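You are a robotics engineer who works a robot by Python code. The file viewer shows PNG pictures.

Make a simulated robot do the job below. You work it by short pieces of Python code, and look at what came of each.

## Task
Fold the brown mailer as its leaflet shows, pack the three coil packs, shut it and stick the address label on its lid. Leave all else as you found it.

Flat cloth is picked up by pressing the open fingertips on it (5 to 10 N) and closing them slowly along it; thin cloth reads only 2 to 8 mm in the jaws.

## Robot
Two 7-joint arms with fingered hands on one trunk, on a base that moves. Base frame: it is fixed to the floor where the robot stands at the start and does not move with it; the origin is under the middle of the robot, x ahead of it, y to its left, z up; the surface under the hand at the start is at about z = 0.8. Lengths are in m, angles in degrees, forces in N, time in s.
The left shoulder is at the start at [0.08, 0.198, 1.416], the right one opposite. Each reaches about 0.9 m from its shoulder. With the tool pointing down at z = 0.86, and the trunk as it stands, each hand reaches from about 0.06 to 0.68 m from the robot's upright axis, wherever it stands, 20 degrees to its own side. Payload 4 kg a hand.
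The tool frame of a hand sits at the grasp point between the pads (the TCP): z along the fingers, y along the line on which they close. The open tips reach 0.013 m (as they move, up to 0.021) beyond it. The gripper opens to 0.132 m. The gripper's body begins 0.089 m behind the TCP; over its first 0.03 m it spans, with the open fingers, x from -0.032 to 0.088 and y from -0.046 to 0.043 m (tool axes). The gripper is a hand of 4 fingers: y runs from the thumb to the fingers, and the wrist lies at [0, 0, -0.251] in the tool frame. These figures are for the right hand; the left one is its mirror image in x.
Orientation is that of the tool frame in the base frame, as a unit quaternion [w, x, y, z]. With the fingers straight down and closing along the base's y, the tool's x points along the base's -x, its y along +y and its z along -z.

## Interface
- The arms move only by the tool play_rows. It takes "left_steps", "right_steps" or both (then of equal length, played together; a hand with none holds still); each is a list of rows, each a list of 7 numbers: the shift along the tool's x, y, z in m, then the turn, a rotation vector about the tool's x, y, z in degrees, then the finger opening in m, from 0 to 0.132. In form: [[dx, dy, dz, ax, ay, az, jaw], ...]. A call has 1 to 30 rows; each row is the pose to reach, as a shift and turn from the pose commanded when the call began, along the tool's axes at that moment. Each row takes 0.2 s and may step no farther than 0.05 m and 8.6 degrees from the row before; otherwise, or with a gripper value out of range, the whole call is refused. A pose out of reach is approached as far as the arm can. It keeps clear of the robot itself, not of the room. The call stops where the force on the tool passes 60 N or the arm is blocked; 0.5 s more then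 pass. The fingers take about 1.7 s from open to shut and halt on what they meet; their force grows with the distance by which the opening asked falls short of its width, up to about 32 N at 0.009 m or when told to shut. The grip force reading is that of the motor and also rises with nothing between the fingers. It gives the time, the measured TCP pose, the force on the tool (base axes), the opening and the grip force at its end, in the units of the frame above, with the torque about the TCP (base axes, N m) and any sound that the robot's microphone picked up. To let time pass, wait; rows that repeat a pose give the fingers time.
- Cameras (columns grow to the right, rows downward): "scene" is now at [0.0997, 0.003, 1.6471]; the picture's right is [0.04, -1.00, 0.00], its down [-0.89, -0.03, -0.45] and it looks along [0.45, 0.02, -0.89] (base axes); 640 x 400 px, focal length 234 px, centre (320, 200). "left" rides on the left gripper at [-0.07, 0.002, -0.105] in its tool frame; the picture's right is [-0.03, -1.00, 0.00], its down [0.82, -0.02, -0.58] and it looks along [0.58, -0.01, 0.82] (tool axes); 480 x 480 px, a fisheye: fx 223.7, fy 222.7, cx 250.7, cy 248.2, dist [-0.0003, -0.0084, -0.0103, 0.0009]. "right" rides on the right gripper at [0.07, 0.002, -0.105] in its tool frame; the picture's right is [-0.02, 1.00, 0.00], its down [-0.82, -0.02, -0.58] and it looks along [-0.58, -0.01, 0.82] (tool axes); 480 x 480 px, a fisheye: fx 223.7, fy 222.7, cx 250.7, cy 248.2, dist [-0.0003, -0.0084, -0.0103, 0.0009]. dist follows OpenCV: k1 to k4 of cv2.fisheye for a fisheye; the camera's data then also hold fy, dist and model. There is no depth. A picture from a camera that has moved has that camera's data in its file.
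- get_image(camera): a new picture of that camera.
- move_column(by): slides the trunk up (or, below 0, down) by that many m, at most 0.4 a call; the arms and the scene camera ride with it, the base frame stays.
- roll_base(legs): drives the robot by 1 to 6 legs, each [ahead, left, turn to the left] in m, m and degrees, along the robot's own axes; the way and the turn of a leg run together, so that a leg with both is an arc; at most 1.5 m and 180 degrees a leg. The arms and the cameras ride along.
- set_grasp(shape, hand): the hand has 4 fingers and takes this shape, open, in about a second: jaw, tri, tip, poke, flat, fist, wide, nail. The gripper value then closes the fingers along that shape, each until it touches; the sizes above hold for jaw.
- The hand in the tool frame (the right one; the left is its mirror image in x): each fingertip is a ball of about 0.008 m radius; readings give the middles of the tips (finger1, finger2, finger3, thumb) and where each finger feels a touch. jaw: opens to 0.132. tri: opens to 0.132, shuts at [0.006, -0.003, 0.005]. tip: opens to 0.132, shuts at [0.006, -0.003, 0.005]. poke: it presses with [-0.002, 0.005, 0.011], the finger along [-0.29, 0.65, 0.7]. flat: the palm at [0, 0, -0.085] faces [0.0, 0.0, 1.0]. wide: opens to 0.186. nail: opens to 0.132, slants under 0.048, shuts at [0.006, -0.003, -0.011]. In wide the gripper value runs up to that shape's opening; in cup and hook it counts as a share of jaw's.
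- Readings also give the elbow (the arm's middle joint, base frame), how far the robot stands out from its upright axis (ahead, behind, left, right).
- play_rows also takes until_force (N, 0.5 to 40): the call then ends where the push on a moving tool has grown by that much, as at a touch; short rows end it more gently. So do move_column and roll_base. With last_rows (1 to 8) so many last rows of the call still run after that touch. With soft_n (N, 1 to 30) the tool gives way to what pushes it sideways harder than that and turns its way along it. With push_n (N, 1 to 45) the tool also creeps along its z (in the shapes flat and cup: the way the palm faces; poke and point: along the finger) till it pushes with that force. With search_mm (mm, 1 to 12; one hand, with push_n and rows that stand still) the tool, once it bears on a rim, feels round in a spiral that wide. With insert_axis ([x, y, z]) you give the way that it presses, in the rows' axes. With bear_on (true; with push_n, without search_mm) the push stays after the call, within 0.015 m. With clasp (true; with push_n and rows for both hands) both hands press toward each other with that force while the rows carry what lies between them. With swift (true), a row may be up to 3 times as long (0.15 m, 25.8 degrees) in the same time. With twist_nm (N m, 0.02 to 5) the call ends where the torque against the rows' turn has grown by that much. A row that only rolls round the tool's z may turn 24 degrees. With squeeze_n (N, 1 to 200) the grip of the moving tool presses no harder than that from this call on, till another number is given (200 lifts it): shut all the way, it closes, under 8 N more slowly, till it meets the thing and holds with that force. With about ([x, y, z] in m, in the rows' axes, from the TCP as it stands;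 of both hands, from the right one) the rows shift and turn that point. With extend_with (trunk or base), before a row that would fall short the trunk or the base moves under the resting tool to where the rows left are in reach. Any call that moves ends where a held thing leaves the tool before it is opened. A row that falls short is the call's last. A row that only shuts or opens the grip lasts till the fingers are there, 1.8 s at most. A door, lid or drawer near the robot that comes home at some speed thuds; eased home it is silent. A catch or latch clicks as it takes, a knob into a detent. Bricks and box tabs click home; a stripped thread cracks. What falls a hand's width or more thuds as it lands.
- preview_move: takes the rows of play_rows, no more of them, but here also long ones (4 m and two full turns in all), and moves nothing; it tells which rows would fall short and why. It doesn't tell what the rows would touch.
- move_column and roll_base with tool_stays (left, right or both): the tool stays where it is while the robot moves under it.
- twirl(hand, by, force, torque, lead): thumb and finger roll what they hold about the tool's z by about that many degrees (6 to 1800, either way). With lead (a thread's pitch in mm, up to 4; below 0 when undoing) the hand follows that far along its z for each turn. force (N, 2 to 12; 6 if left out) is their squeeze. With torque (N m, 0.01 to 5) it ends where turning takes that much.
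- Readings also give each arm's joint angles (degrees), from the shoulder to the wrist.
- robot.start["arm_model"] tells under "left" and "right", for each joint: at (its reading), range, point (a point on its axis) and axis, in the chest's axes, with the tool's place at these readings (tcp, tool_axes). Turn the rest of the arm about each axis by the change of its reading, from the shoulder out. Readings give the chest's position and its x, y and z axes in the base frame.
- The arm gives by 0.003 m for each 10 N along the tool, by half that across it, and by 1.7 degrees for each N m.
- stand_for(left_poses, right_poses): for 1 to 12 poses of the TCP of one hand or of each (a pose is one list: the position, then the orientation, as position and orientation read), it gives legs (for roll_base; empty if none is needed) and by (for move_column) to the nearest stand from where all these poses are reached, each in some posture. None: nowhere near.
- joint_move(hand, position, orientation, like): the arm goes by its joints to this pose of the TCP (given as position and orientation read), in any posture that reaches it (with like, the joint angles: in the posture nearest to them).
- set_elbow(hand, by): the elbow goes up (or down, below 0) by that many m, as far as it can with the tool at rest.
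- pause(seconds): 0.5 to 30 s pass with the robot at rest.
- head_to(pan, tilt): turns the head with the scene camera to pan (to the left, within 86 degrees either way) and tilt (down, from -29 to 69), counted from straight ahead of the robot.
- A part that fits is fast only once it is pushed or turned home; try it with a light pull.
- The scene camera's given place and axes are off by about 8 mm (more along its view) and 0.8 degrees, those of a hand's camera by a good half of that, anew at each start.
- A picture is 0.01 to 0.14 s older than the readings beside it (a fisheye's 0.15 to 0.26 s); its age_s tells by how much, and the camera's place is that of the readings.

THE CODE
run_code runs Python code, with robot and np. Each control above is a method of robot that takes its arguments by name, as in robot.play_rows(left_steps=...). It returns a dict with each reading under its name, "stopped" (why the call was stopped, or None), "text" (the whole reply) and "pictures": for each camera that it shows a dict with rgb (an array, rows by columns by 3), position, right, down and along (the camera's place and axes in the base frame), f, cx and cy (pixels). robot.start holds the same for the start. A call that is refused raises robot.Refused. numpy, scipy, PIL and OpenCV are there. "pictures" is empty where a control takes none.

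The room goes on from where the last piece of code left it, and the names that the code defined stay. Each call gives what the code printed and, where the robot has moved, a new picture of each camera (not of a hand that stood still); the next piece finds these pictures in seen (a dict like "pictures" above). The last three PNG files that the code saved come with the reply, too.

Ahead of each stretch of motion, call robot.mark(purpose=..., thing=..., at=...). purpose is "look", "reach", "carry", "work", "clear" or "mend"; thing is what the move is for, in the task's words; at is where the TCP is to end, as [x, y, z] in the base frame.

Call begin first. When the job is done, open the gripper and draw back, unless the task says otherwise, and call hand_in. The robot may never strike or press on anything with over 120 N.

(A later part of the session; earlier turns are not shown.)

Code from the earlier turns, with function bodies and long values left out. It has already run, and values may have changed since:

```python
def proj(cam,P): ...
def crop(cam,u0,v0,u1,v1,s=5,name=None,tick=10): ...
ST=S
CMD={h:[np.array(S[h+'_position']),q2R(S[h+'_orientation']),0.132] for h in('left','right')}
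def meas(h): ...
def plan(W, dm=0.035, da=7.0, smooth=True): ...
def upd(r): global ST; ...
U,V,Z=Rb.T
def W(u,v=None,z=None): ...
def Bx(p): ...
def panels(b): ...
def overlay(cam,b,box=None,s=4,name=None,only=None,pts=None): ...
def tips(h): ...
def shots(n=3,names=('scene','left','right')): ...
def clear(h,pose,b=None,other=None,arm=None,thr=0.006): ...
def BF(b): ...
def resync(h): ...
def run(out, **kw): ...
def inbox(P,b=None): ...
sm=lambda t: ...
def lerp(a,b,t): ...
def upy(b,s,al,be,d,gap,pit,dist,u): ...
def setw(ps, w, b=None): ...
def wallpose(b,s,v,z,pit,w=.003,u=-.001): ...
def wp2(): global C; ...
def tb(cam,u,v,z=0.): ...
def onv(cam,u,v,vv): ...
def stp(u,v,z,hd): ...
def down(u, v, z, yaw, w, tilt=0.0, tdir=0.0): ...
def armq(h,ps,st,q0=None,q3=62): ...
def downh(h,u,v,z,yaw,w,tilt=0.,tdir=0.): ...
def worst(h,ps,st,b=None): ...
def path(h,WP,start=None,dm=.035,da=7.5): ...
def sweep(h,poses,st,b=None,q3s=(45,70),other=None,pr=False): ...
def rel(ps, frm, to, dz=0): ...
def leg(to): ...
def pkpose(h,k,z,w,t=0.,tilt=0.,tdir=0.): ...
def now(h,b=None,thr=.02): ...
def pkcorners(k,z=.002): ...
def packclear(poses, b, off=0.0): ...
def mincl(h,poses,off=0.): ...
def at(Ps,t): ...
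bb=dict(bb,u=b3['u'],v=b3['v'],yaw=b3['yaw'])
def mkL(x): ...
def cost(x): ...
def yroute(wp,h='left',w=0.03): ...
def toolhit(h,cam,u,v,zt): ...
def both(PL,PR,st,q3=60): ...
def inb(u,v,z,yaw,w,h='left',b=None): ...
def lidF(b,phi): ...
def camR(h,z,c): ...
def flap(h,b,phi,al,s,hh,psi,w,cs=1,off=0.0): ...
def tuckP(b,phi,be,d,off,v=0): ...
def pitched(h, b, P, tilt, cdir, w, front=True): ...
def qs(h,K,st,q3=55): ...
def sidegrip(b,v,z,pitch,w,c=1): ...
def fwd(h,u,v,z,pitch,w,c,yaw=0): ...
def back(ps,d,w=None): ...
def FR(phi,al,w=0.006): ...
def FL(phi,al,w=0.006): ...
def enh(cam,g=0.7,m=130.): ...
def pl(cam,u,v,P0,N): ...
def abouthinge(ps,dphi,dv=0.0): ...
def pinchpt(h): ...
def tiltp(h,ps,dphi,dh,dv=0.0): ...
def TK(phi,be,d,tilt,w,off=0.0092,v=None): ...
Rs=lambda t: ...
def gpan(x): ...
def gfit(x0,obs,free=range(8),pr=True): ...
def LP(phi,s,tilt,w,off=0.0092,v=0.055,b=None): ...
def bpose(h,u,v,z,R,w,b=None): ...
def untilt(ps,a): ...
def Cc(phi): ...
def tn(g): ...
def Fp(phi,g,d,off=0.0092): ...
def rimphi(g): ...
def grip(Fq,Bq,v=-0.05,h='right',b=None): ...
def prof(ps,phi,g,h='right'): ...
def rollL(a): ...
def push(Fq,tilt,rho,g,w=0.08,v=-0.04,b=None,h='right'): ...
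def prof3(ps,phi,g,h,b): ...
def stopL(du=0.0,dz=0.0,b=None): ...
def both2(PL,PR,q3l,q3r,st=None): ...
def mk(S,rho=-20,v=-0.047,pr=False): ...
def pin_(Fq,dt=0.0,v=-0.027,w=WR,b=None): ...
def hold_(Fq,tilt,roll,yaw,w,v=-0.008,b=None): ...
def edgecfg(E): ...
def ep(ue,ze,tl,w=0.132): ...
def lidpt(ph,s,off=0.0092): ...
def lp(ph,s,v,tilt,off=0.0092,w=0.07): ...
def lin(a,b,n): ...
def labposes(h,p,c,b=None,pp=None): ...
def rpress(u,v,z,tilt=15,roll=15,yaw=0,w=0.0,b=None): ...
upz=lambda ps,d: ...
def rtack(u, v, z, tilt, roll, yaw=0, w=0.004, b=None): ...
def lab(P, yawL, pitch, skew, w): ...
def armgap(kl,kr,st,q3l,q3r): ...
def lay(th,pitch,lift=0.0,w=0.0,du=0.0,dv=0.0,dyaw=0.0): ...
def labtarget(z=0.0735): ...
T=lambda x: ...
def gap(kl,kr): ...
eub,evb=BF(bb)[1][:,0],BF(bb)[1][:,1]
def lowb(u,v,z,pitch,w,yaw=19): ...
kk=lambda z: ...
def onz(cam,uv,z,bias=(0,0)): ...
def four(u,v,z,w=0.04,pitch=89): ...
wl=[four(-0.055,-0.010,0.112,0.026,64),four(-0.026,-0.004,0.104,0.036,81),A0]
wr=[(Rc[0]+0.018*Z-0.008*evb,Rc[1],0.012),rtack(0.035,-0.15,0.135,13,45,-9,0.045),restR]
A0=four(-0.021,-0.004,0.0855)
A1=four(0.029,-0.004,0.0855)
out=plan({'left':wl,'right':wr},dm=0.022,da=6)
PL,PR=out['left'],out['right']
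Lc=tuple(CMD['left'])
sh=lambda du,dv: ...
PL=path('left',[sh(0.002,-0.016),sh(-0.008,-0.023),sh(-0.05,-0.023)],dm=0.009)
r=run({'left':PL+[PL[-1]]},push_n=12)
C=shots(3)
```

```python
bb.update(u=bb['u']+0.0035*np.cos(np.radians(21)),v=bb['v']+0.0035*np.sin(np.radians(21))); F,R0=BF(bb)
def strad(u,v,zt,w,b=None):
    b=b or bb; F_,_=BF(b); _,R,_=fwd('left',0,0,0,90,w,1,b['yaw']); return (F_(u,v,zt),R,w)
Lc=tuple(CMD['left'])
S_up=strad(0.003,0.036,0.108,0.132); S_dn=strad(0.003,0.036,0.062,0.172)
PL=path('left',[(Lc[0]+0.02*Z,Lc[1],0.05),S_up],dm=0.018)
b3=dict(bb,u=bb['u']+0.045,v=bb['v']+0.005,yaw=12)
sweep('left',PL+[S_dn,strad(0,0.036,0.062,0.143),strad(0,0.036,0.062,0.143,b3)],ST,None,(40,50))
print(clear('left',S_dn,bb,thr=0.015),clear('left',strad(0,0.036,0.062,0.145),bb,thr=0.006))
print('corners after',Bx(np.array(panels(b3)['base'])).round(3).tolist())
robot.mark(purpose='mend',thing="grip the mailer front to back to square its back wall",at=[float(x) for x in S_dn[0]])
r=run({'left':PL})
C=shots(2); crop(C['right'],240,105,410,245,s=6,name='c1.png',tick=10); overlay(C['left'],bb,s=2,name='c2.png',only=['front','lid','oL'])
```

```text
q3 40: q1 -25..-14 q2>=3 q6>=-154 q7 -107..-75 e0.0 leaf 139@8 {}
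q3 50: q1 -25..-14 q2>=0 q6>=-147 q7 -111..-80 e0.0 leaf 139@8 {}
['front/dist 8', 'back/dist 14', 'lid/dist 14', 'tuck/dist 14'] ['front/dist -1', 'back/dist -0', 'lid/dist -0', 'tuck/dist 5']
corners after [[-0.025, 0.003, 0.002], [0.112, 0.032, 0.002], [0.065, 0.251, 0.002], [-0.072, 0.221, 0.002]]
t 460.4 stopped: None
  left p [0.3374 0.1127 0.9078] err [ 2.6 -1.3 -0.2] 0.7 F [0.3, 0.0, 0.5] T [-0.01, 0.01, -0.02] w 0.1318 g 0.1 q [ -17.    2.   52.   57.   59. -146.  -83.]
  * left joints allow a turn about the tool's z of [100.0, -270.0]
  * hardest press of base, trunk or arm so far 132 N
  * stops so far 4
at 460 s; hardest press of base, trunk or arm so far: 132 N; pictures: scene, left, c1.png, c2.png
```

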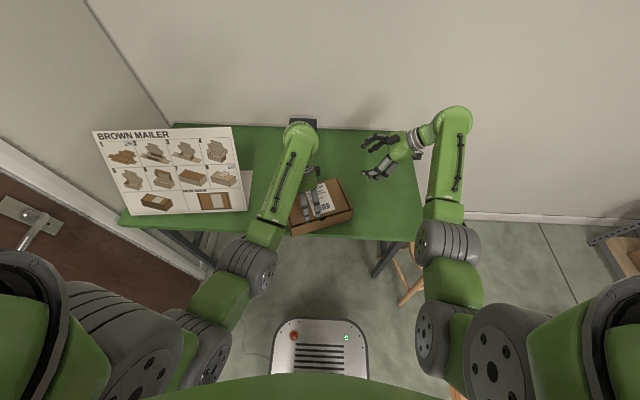

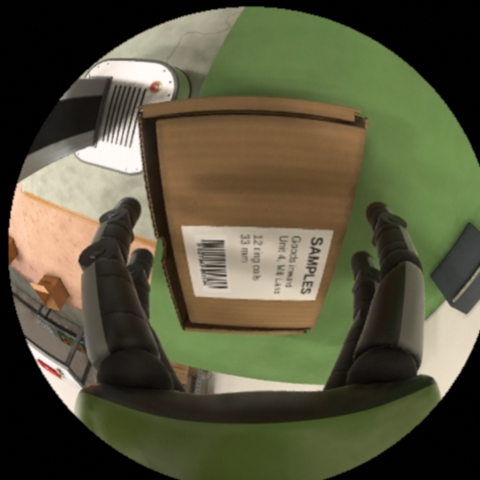

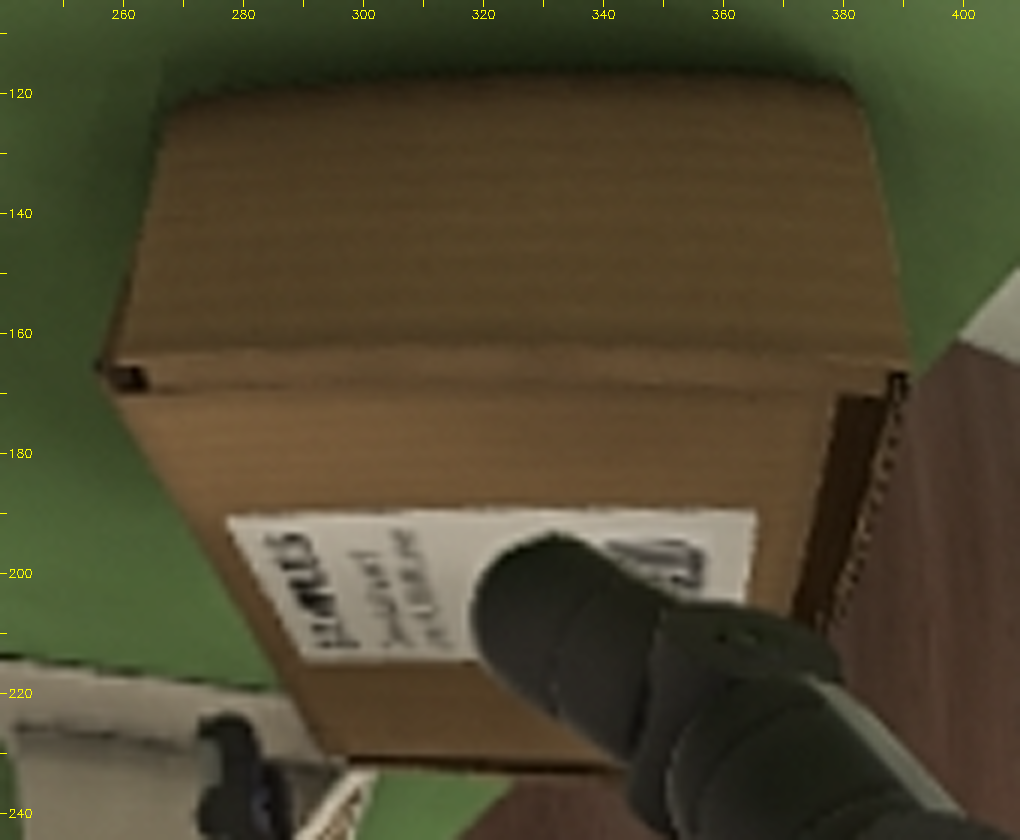

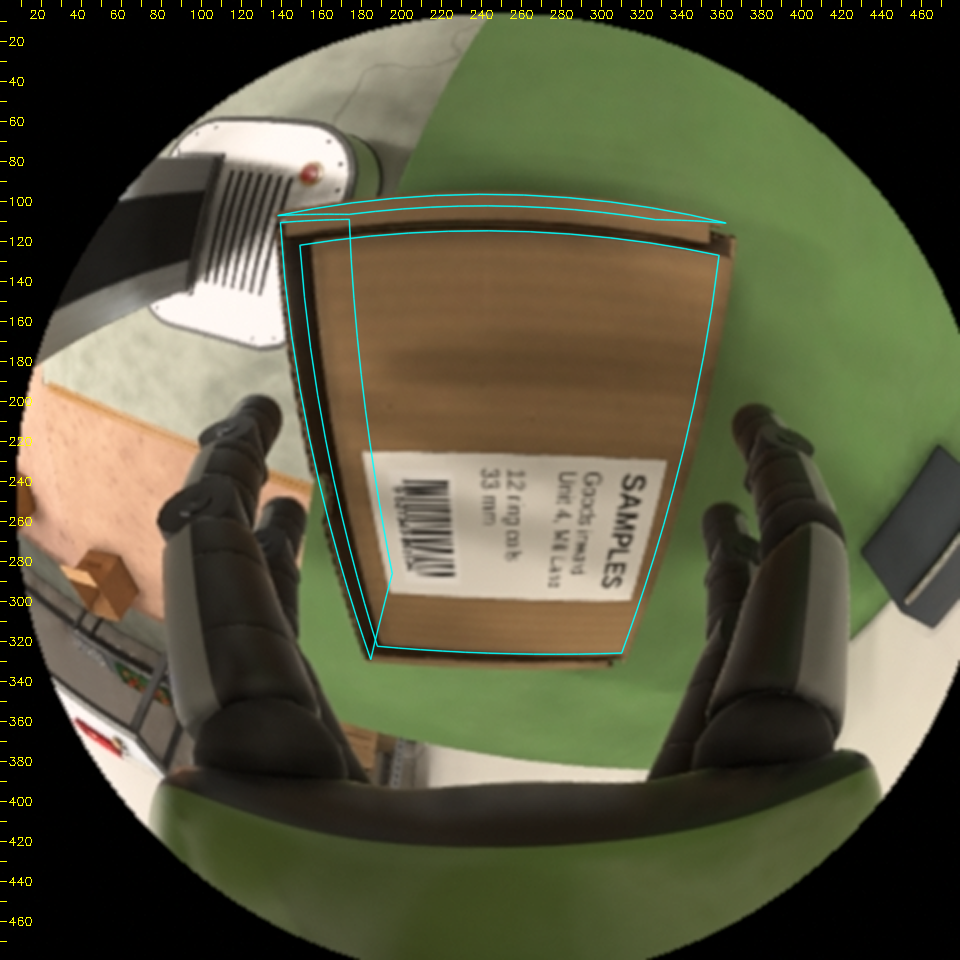

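```python
r=upd(robot.set_grasp(shape='wide',hand='left')); print(r['stopped'],r['left_gripper_width'],r['left_fingertips'])
CMD['left'][2]=0.186; resync('left')
S_dn=strad(0.002,0.036,0.063,0.174)
PL=path('left',[S_dn],dm=0.015)
r=run({'left':PL+[S_dn]})
print([inbox(t).round(4).tolist() for t in tips('left')])
if not r['stopped']:
    S_c=(S_dn[0],S_dn[1],0.125)
    robot.mark(purpose='mend',thing="squeeze the mailer's back wall upright",at=[float(x) for x in S_dn[0]])
    r=run({'left':[S_c]*4},squeeze_n=20)
    print([inbox(t).round(4).tolist() for t in tips('left')])
C=shots(2); crop(C['right'],240,105,410,245,s=6,name='c1.png',tick=10)
```

```text
None 0.1855 [[-0.0175, 0.1014, -0.0115], [0.0182, 0.1012, -0.0119], [0.0178, -0.1009, -0.0123], [-0.0186, -0.1002, -0.0143]]
t 462.8 stopped: None
  left p [0.3339 0.1134 0.8625] err [-0.  -0.1 -0.5] 0.5 F [0.9, 0.2, -1.1] T [0.01, -0.01, 0.02] w 0.1702 g 0.1 q [ -17.    2.   44.   61.   52. -136.  -91.]
  * left joints allow a turn about the tool's z of [90.0, -280.0]
  * hardest press of base, trunk or arm so far 132 N
  * stops so far 4
[[-0.0901, 0.0547, 0.0692], [-0.0867, 0.0174, 0.0685], [0.0942, 0.0178, 0.0678], [0.0927, 0.0551, 0.0683]]
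t 464.9 stopped: None
  left p [0.3324 0.1125 0.8631] err [-1.5 -1.   0.1] 0.2 F [-1.4, -1.0, 3.0] T [0.01, -0.02, 0.04] w 0.1261 g 6.0 q [ -17.    2.   44.   61.   52. -136.  -91.]
  * left_mean force [-1.15, -0.81, 2.43]
  * left_touch [[-0.0184, 0.0701, -0.0057], [0.018, 0.0694, -0.0051], [0.0175, -0.0694, -0.0089], [-0.0191, -0.0708, -0.0084]]
  * right_mean force [0.18, -0.15, 0.02]
  * left joints allow a turn about the tool's z of [90.0, -280.0]
  * hardest press of base, trunk or arm so far 132 N
  * stops so far 4
[[-0.0768, 0.0541, 0.0608], [-0.0767, 0.0171, 0.0612], [0.0772, 0.0178, 0.0606], [0.0768, 0.0552, 0.0612]]
at 465 s; hardest press of base, trunk or arm so far: 132 N; pictures: scene, left, c1.png
```

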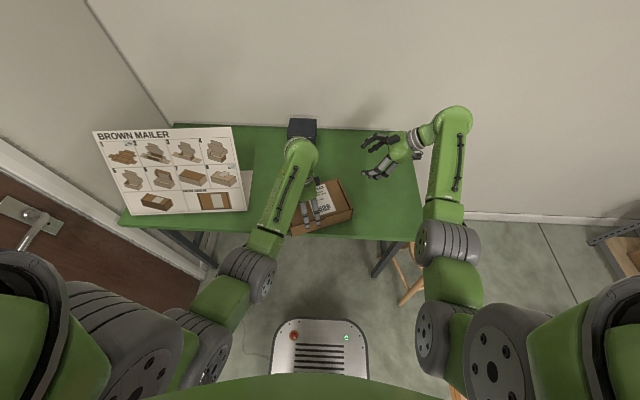

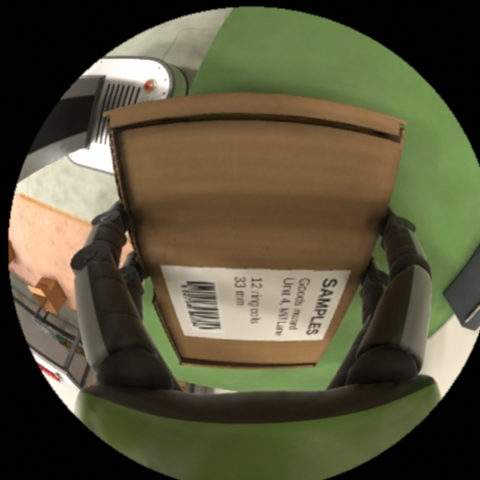

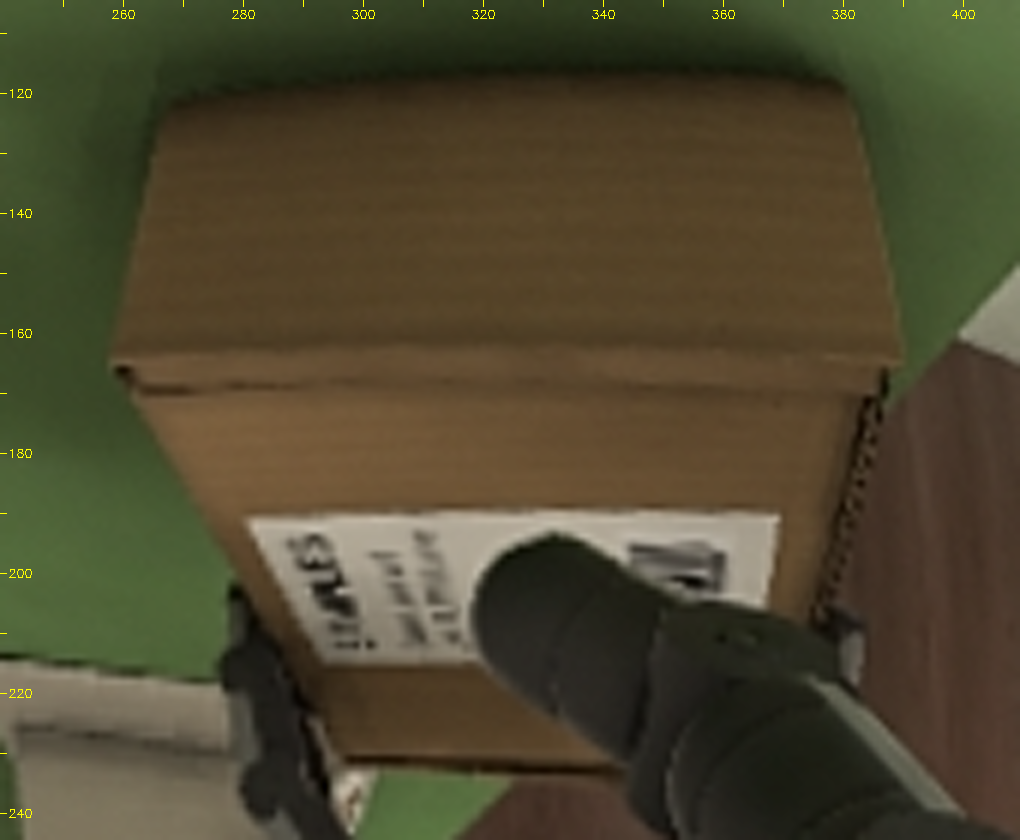

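```python
b3=dict(bb,u=bb['u']+0.045,v=bb['v']+0.005,yaw=13)
S_e=strad(0.001,0.036,0.0635,0.125,b3)
P1=path('left',[S_e],dm=0.012,da=2.5)
S_o=(S_e[0],S_e[1],0.168)
restL=fwd('left',-0.03,0.235,0.235,72,0.15,1,5)
P2=path('left',[(S_o[0]+0.05*Z,S_o[1],0.168),restL],start=S_o,dm=0.03)
sweep('left',P1+P2,ST,None,(44,55)); print(both2(P1+P2,[tuple(CMD['right'])],44,53))
robot.mark(purpose='mend',thing="slide the mailer back from the table's edge",at=[float(x) for x in S_e[0]])
r=run({'left':P1+[S_e]})
if not r['stopped']:
    robot.mark(purpose='clear',thing="let go of the mailer",at=[float(x) for x in restL[0]])
    r=run({'left':[S_o,S_o]})
    print([inbox(t,b3).round(4).tolist() for t in tips('left')])
    if not r['stopped'] and min(abs(inbox(t,b3)[0]) for t in tips('left'))>0.085: r=run({'left':P2})
bb.update(u=b3['u'],v=b3['v'],yaw=b3['yaw'])
C=shots(3); crop(C['right'],190,90,410,260,s=5,name='c1.png',tick=10); crop(C['left'],140,120,380,380,s=4,name='c2.png',tick=20); crop(C['scene'],262,160,372,235,s=9,name='c3.png',tick=10)
```

```text
q3 44: q1 -16..-9 q2>=-8 q6>=-163 q7 -108..-86 e0.0 leaf 130@11 {}
q3 55: q1 -16..-9 q2>=-8 q6>=-163 q7 -111..-90 e0.0 leaf 130@11 {}
('130ct 129ct 129ct 129ct 130ct 134ct 143ct 157ct 176pt 199md 222tt 247tt', 12)
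t 466.6 stopped: None
  left p [0.3801 0.13   0.864 ] err [-0.1 -0.8  0.5] 0.5 F [-0.1, 0.3, 1.7] T [-0.06, 0.1, -0.03] w 0.1438 g 16.0 q [ -15.   14.   36.   54.   48. -131. -104.]
  * left_touch [[-0.0184, 0.07, -0.007], [0.0176, 0.0699, -0.0074], [0.0176, -0.0693, -0.0089], None]
  * left joints allow a turn about the tool's z of [70.0, -290.0]
  * hardest press of base, trunk or arm so far 132 N
  * stops so far 4
t 467.8 stopped: None
  left p [0.3789 0.1294 0.8645] err [-1.3 -1.4  1. ] 0.4 F [-0.3, 0.2, 0.0] T [0.01, -0.01, 0.03] w 0.1677 g 0.1 q [ -15.   14.   36.   54.   48. -131. -104.]
  * left_mean force [-0.53, -0.46, 0.82]
  * right_mean force [-0.05, -0.17, -0.07]
  * left joints allow a turn about the tool's z of [70.0, -290.0]
  * hardest press of base, trunk or arm so far 132 N
  * stops so far 4
[[-0.0925, 0.0523, 0.0715], [-0.0928, 0.0166, 0.0717], [0.0899, 0.0171, 0.0715], [0.0916, 0.0548, 0.0709]]
t 469.7 stopped: None
  left p [0.3181 0.1897 1.0344] err [-3.5 -1.8 -0.6] 0.5 F [-0.1, 1.0, -0.4] T [-0.04, 0.01, -0.01] w 0.1463 g 0.1 q [  -9.  -14.   69.   78.   62. -155. -102.]
  * left joints allow a turn about the tool's z of [70.0, -290.0]
  * hardest press of base, trunk or arm so far 132 N
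  * stops so far 4
at 470 s; hardest press of base, trunk or arm so far: 132 N; pictures: scene, left, c1.png, c2.png, c3.png
```

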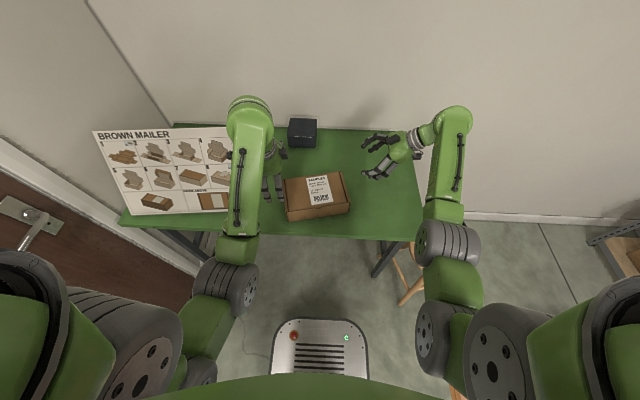

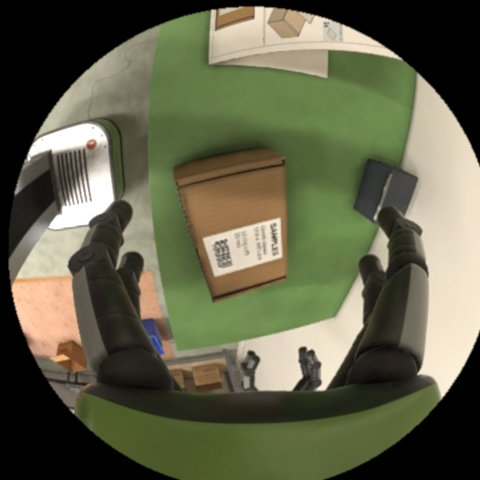

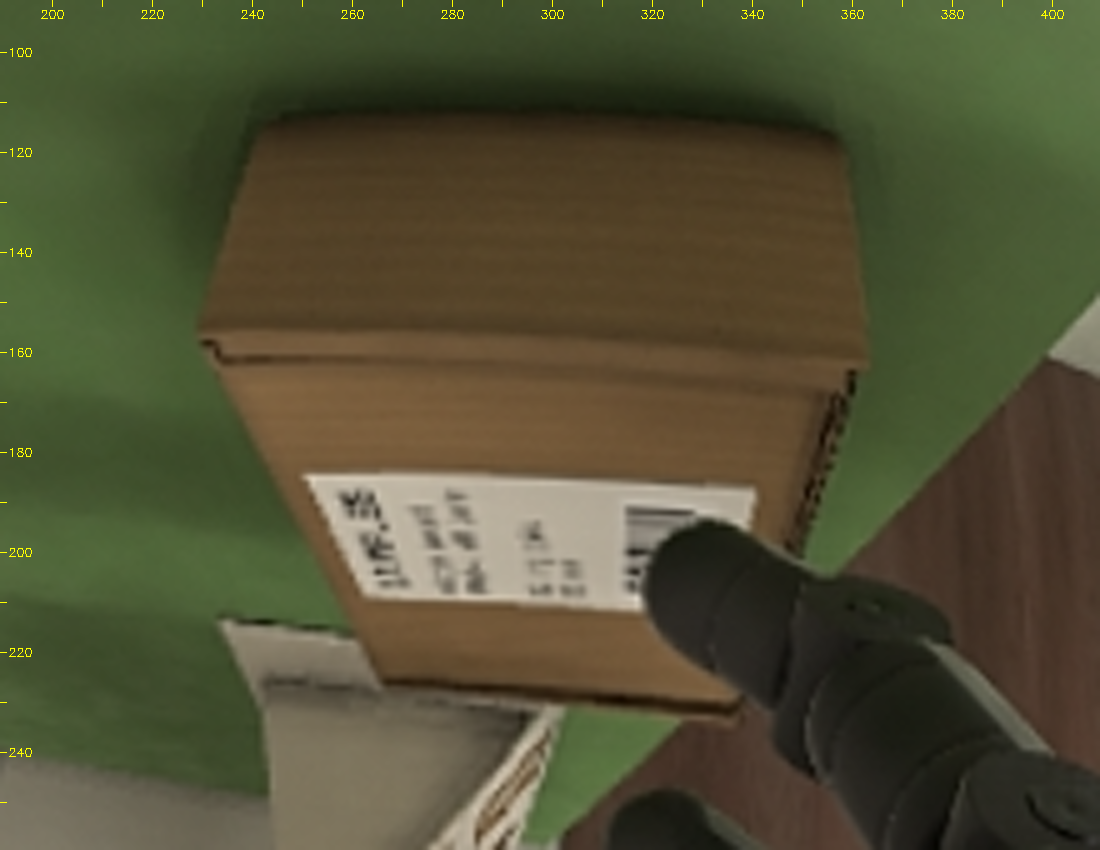

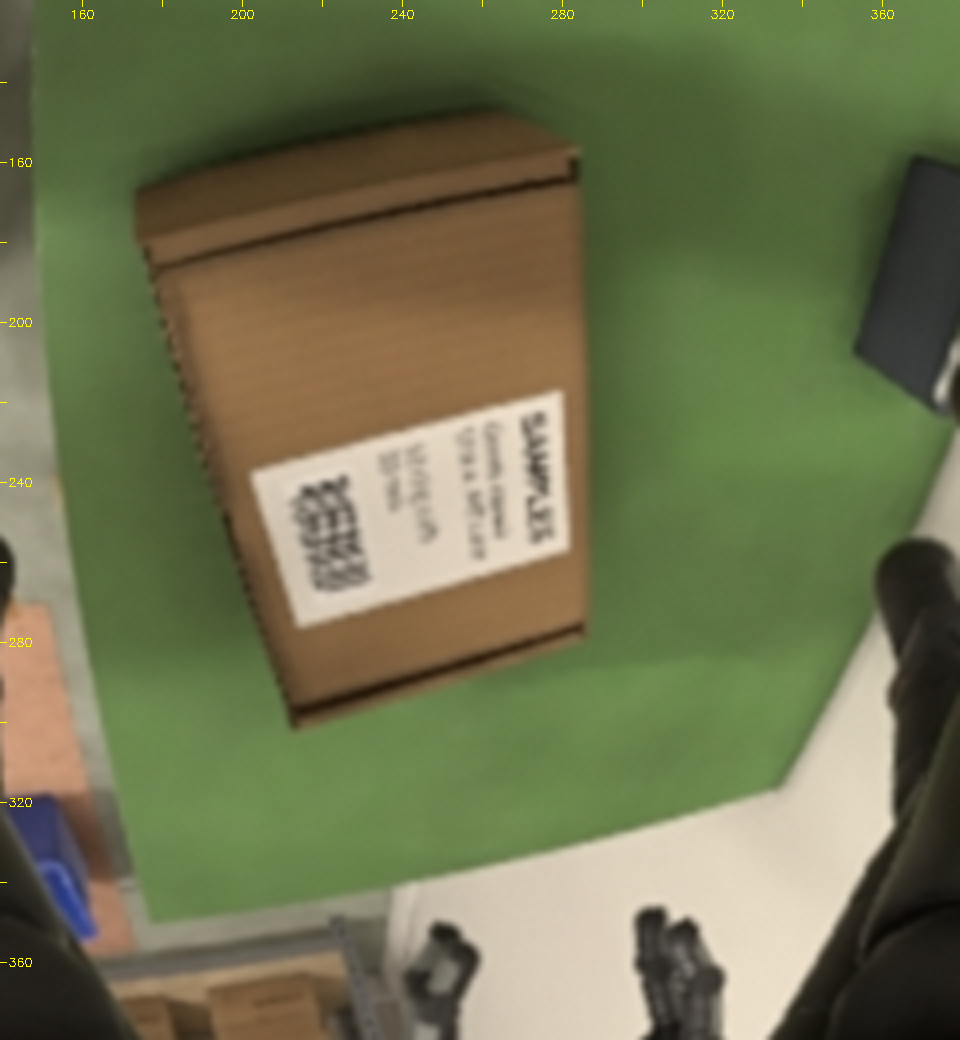

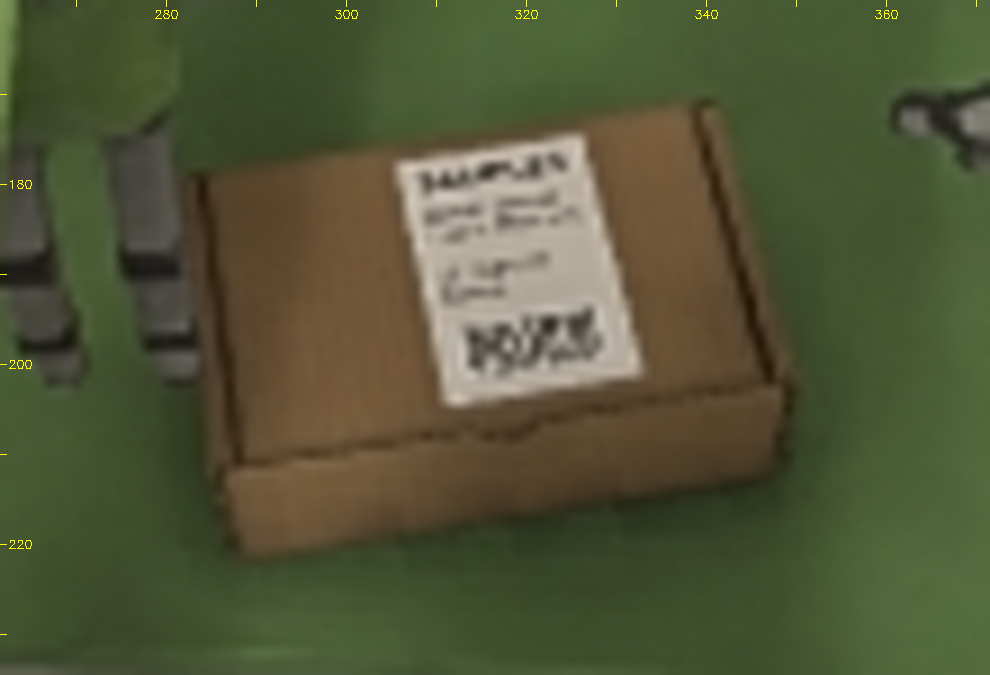

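```python
Cq=dict(C)
r=upd(robot.pause(seconds=4)); C=shots(3)
for n in ('right','left'):
    a=np.asarray(Cq[n]['rgb'],float).mean(2); b_=np.asarray(C[n]['rgb'],float).mean(2); print(n,'max change',np.percentile(np.abs(a-b_),99.9).round(1))
cl,cr,cs=C['left'],C['right'],C['scene']
F,R0=BF(bb)
B={k:onz(cs,v,0.076) for k,v in {'backL':(281.5,179),'backR':(341.2,170.7),'frontL':(285.5,212),'frontR':(349.5,201.8)}.items()}
c0=np.mean(list(B.values()),0); print({k:(v-c0).round(3).tolist() for k,v in B.items()})
Lb=np.array([onz(cs,v,0.0735) for v in [(305.7,177.5),(326.2,174.3),(332.8,201.3),(311,204.8)]])-c0; print(Lb.round(3).tolist(),'centre',Lb.mean(0).round(4))
print('leaflet corner px',proj(cs,W(0.115,0.388,0.265)).round(0),'dispenser',[proj(cs,W(*p)).round(0).tolist() for p in [(0.401,0.26,0.072),(0.401,0.142,0.072)]])
now('left',bb); now('right',bb); print(r['left_gripper_width'],r['right_gripper_width'])
overlay(cr,dict(bb,lid=90,tuck=90),box=(200,95,390,250),s=6,name='c1.png',only=['lid','oR'])
crop(cs,80,90,440,260,s=3,name='c2.png',tick=20)
```

```text
right max change 46.2
left max change 124.7
{'backL': [0.069, 0.111], 'backR': [0.069, -0.112], 'frontL': [-0.069, 0.11], 'frontR': [-0.068, -0.109]}
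[[0.062, 0.023], [0.064, -0.054], [-0.055, -0.054], [-0.055, 0.022]] centre [ 0.0039 -0.0156]
leaflet corner px [231. 127.] dispenser [[290.0, 118.0], [316.0, 119.0]]
left leaf 0.131 [] chest [-0.548  0.088  0.521]
right leaf 0.403 [] chest [-0.548  0.088  0.521]
0.149 0.0804
at 474 s; hardest press of base, trunk or arm so far: 132 N; pictures: scene, c1.png, c2.png
```

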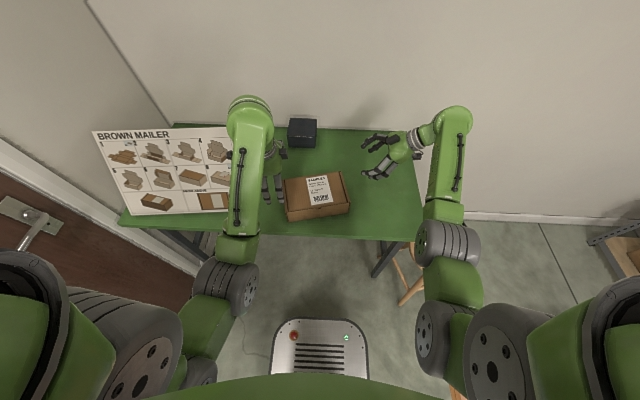

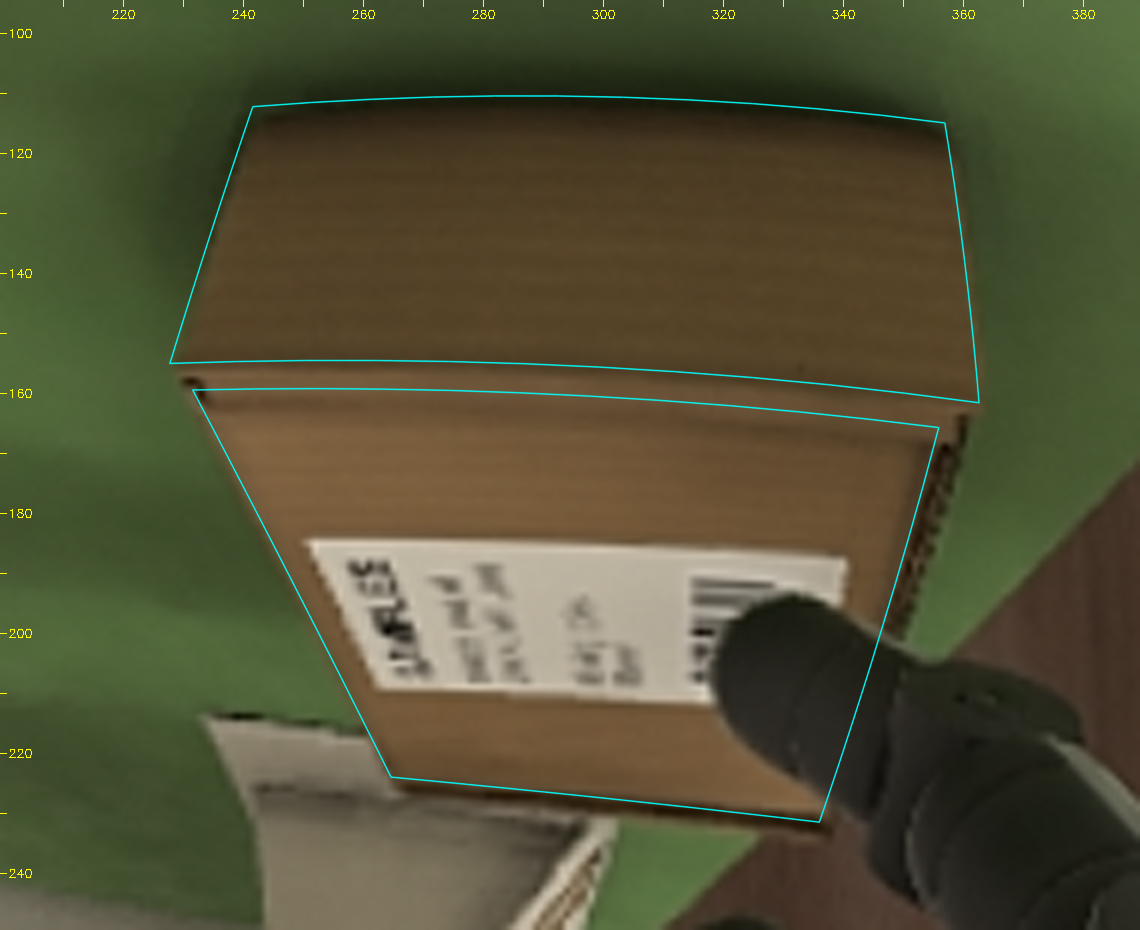

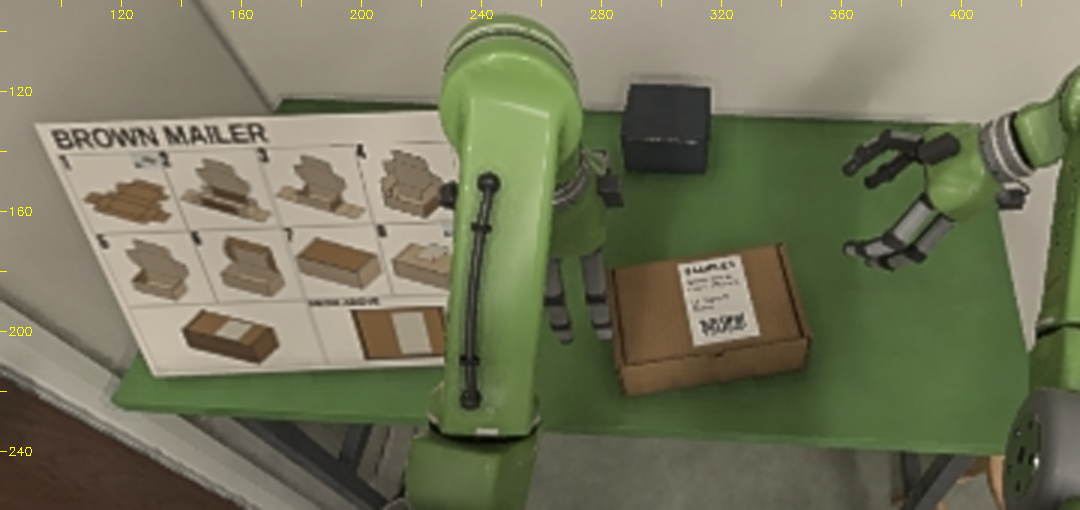

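Request:
hand_in()

```text
Handed in.
```

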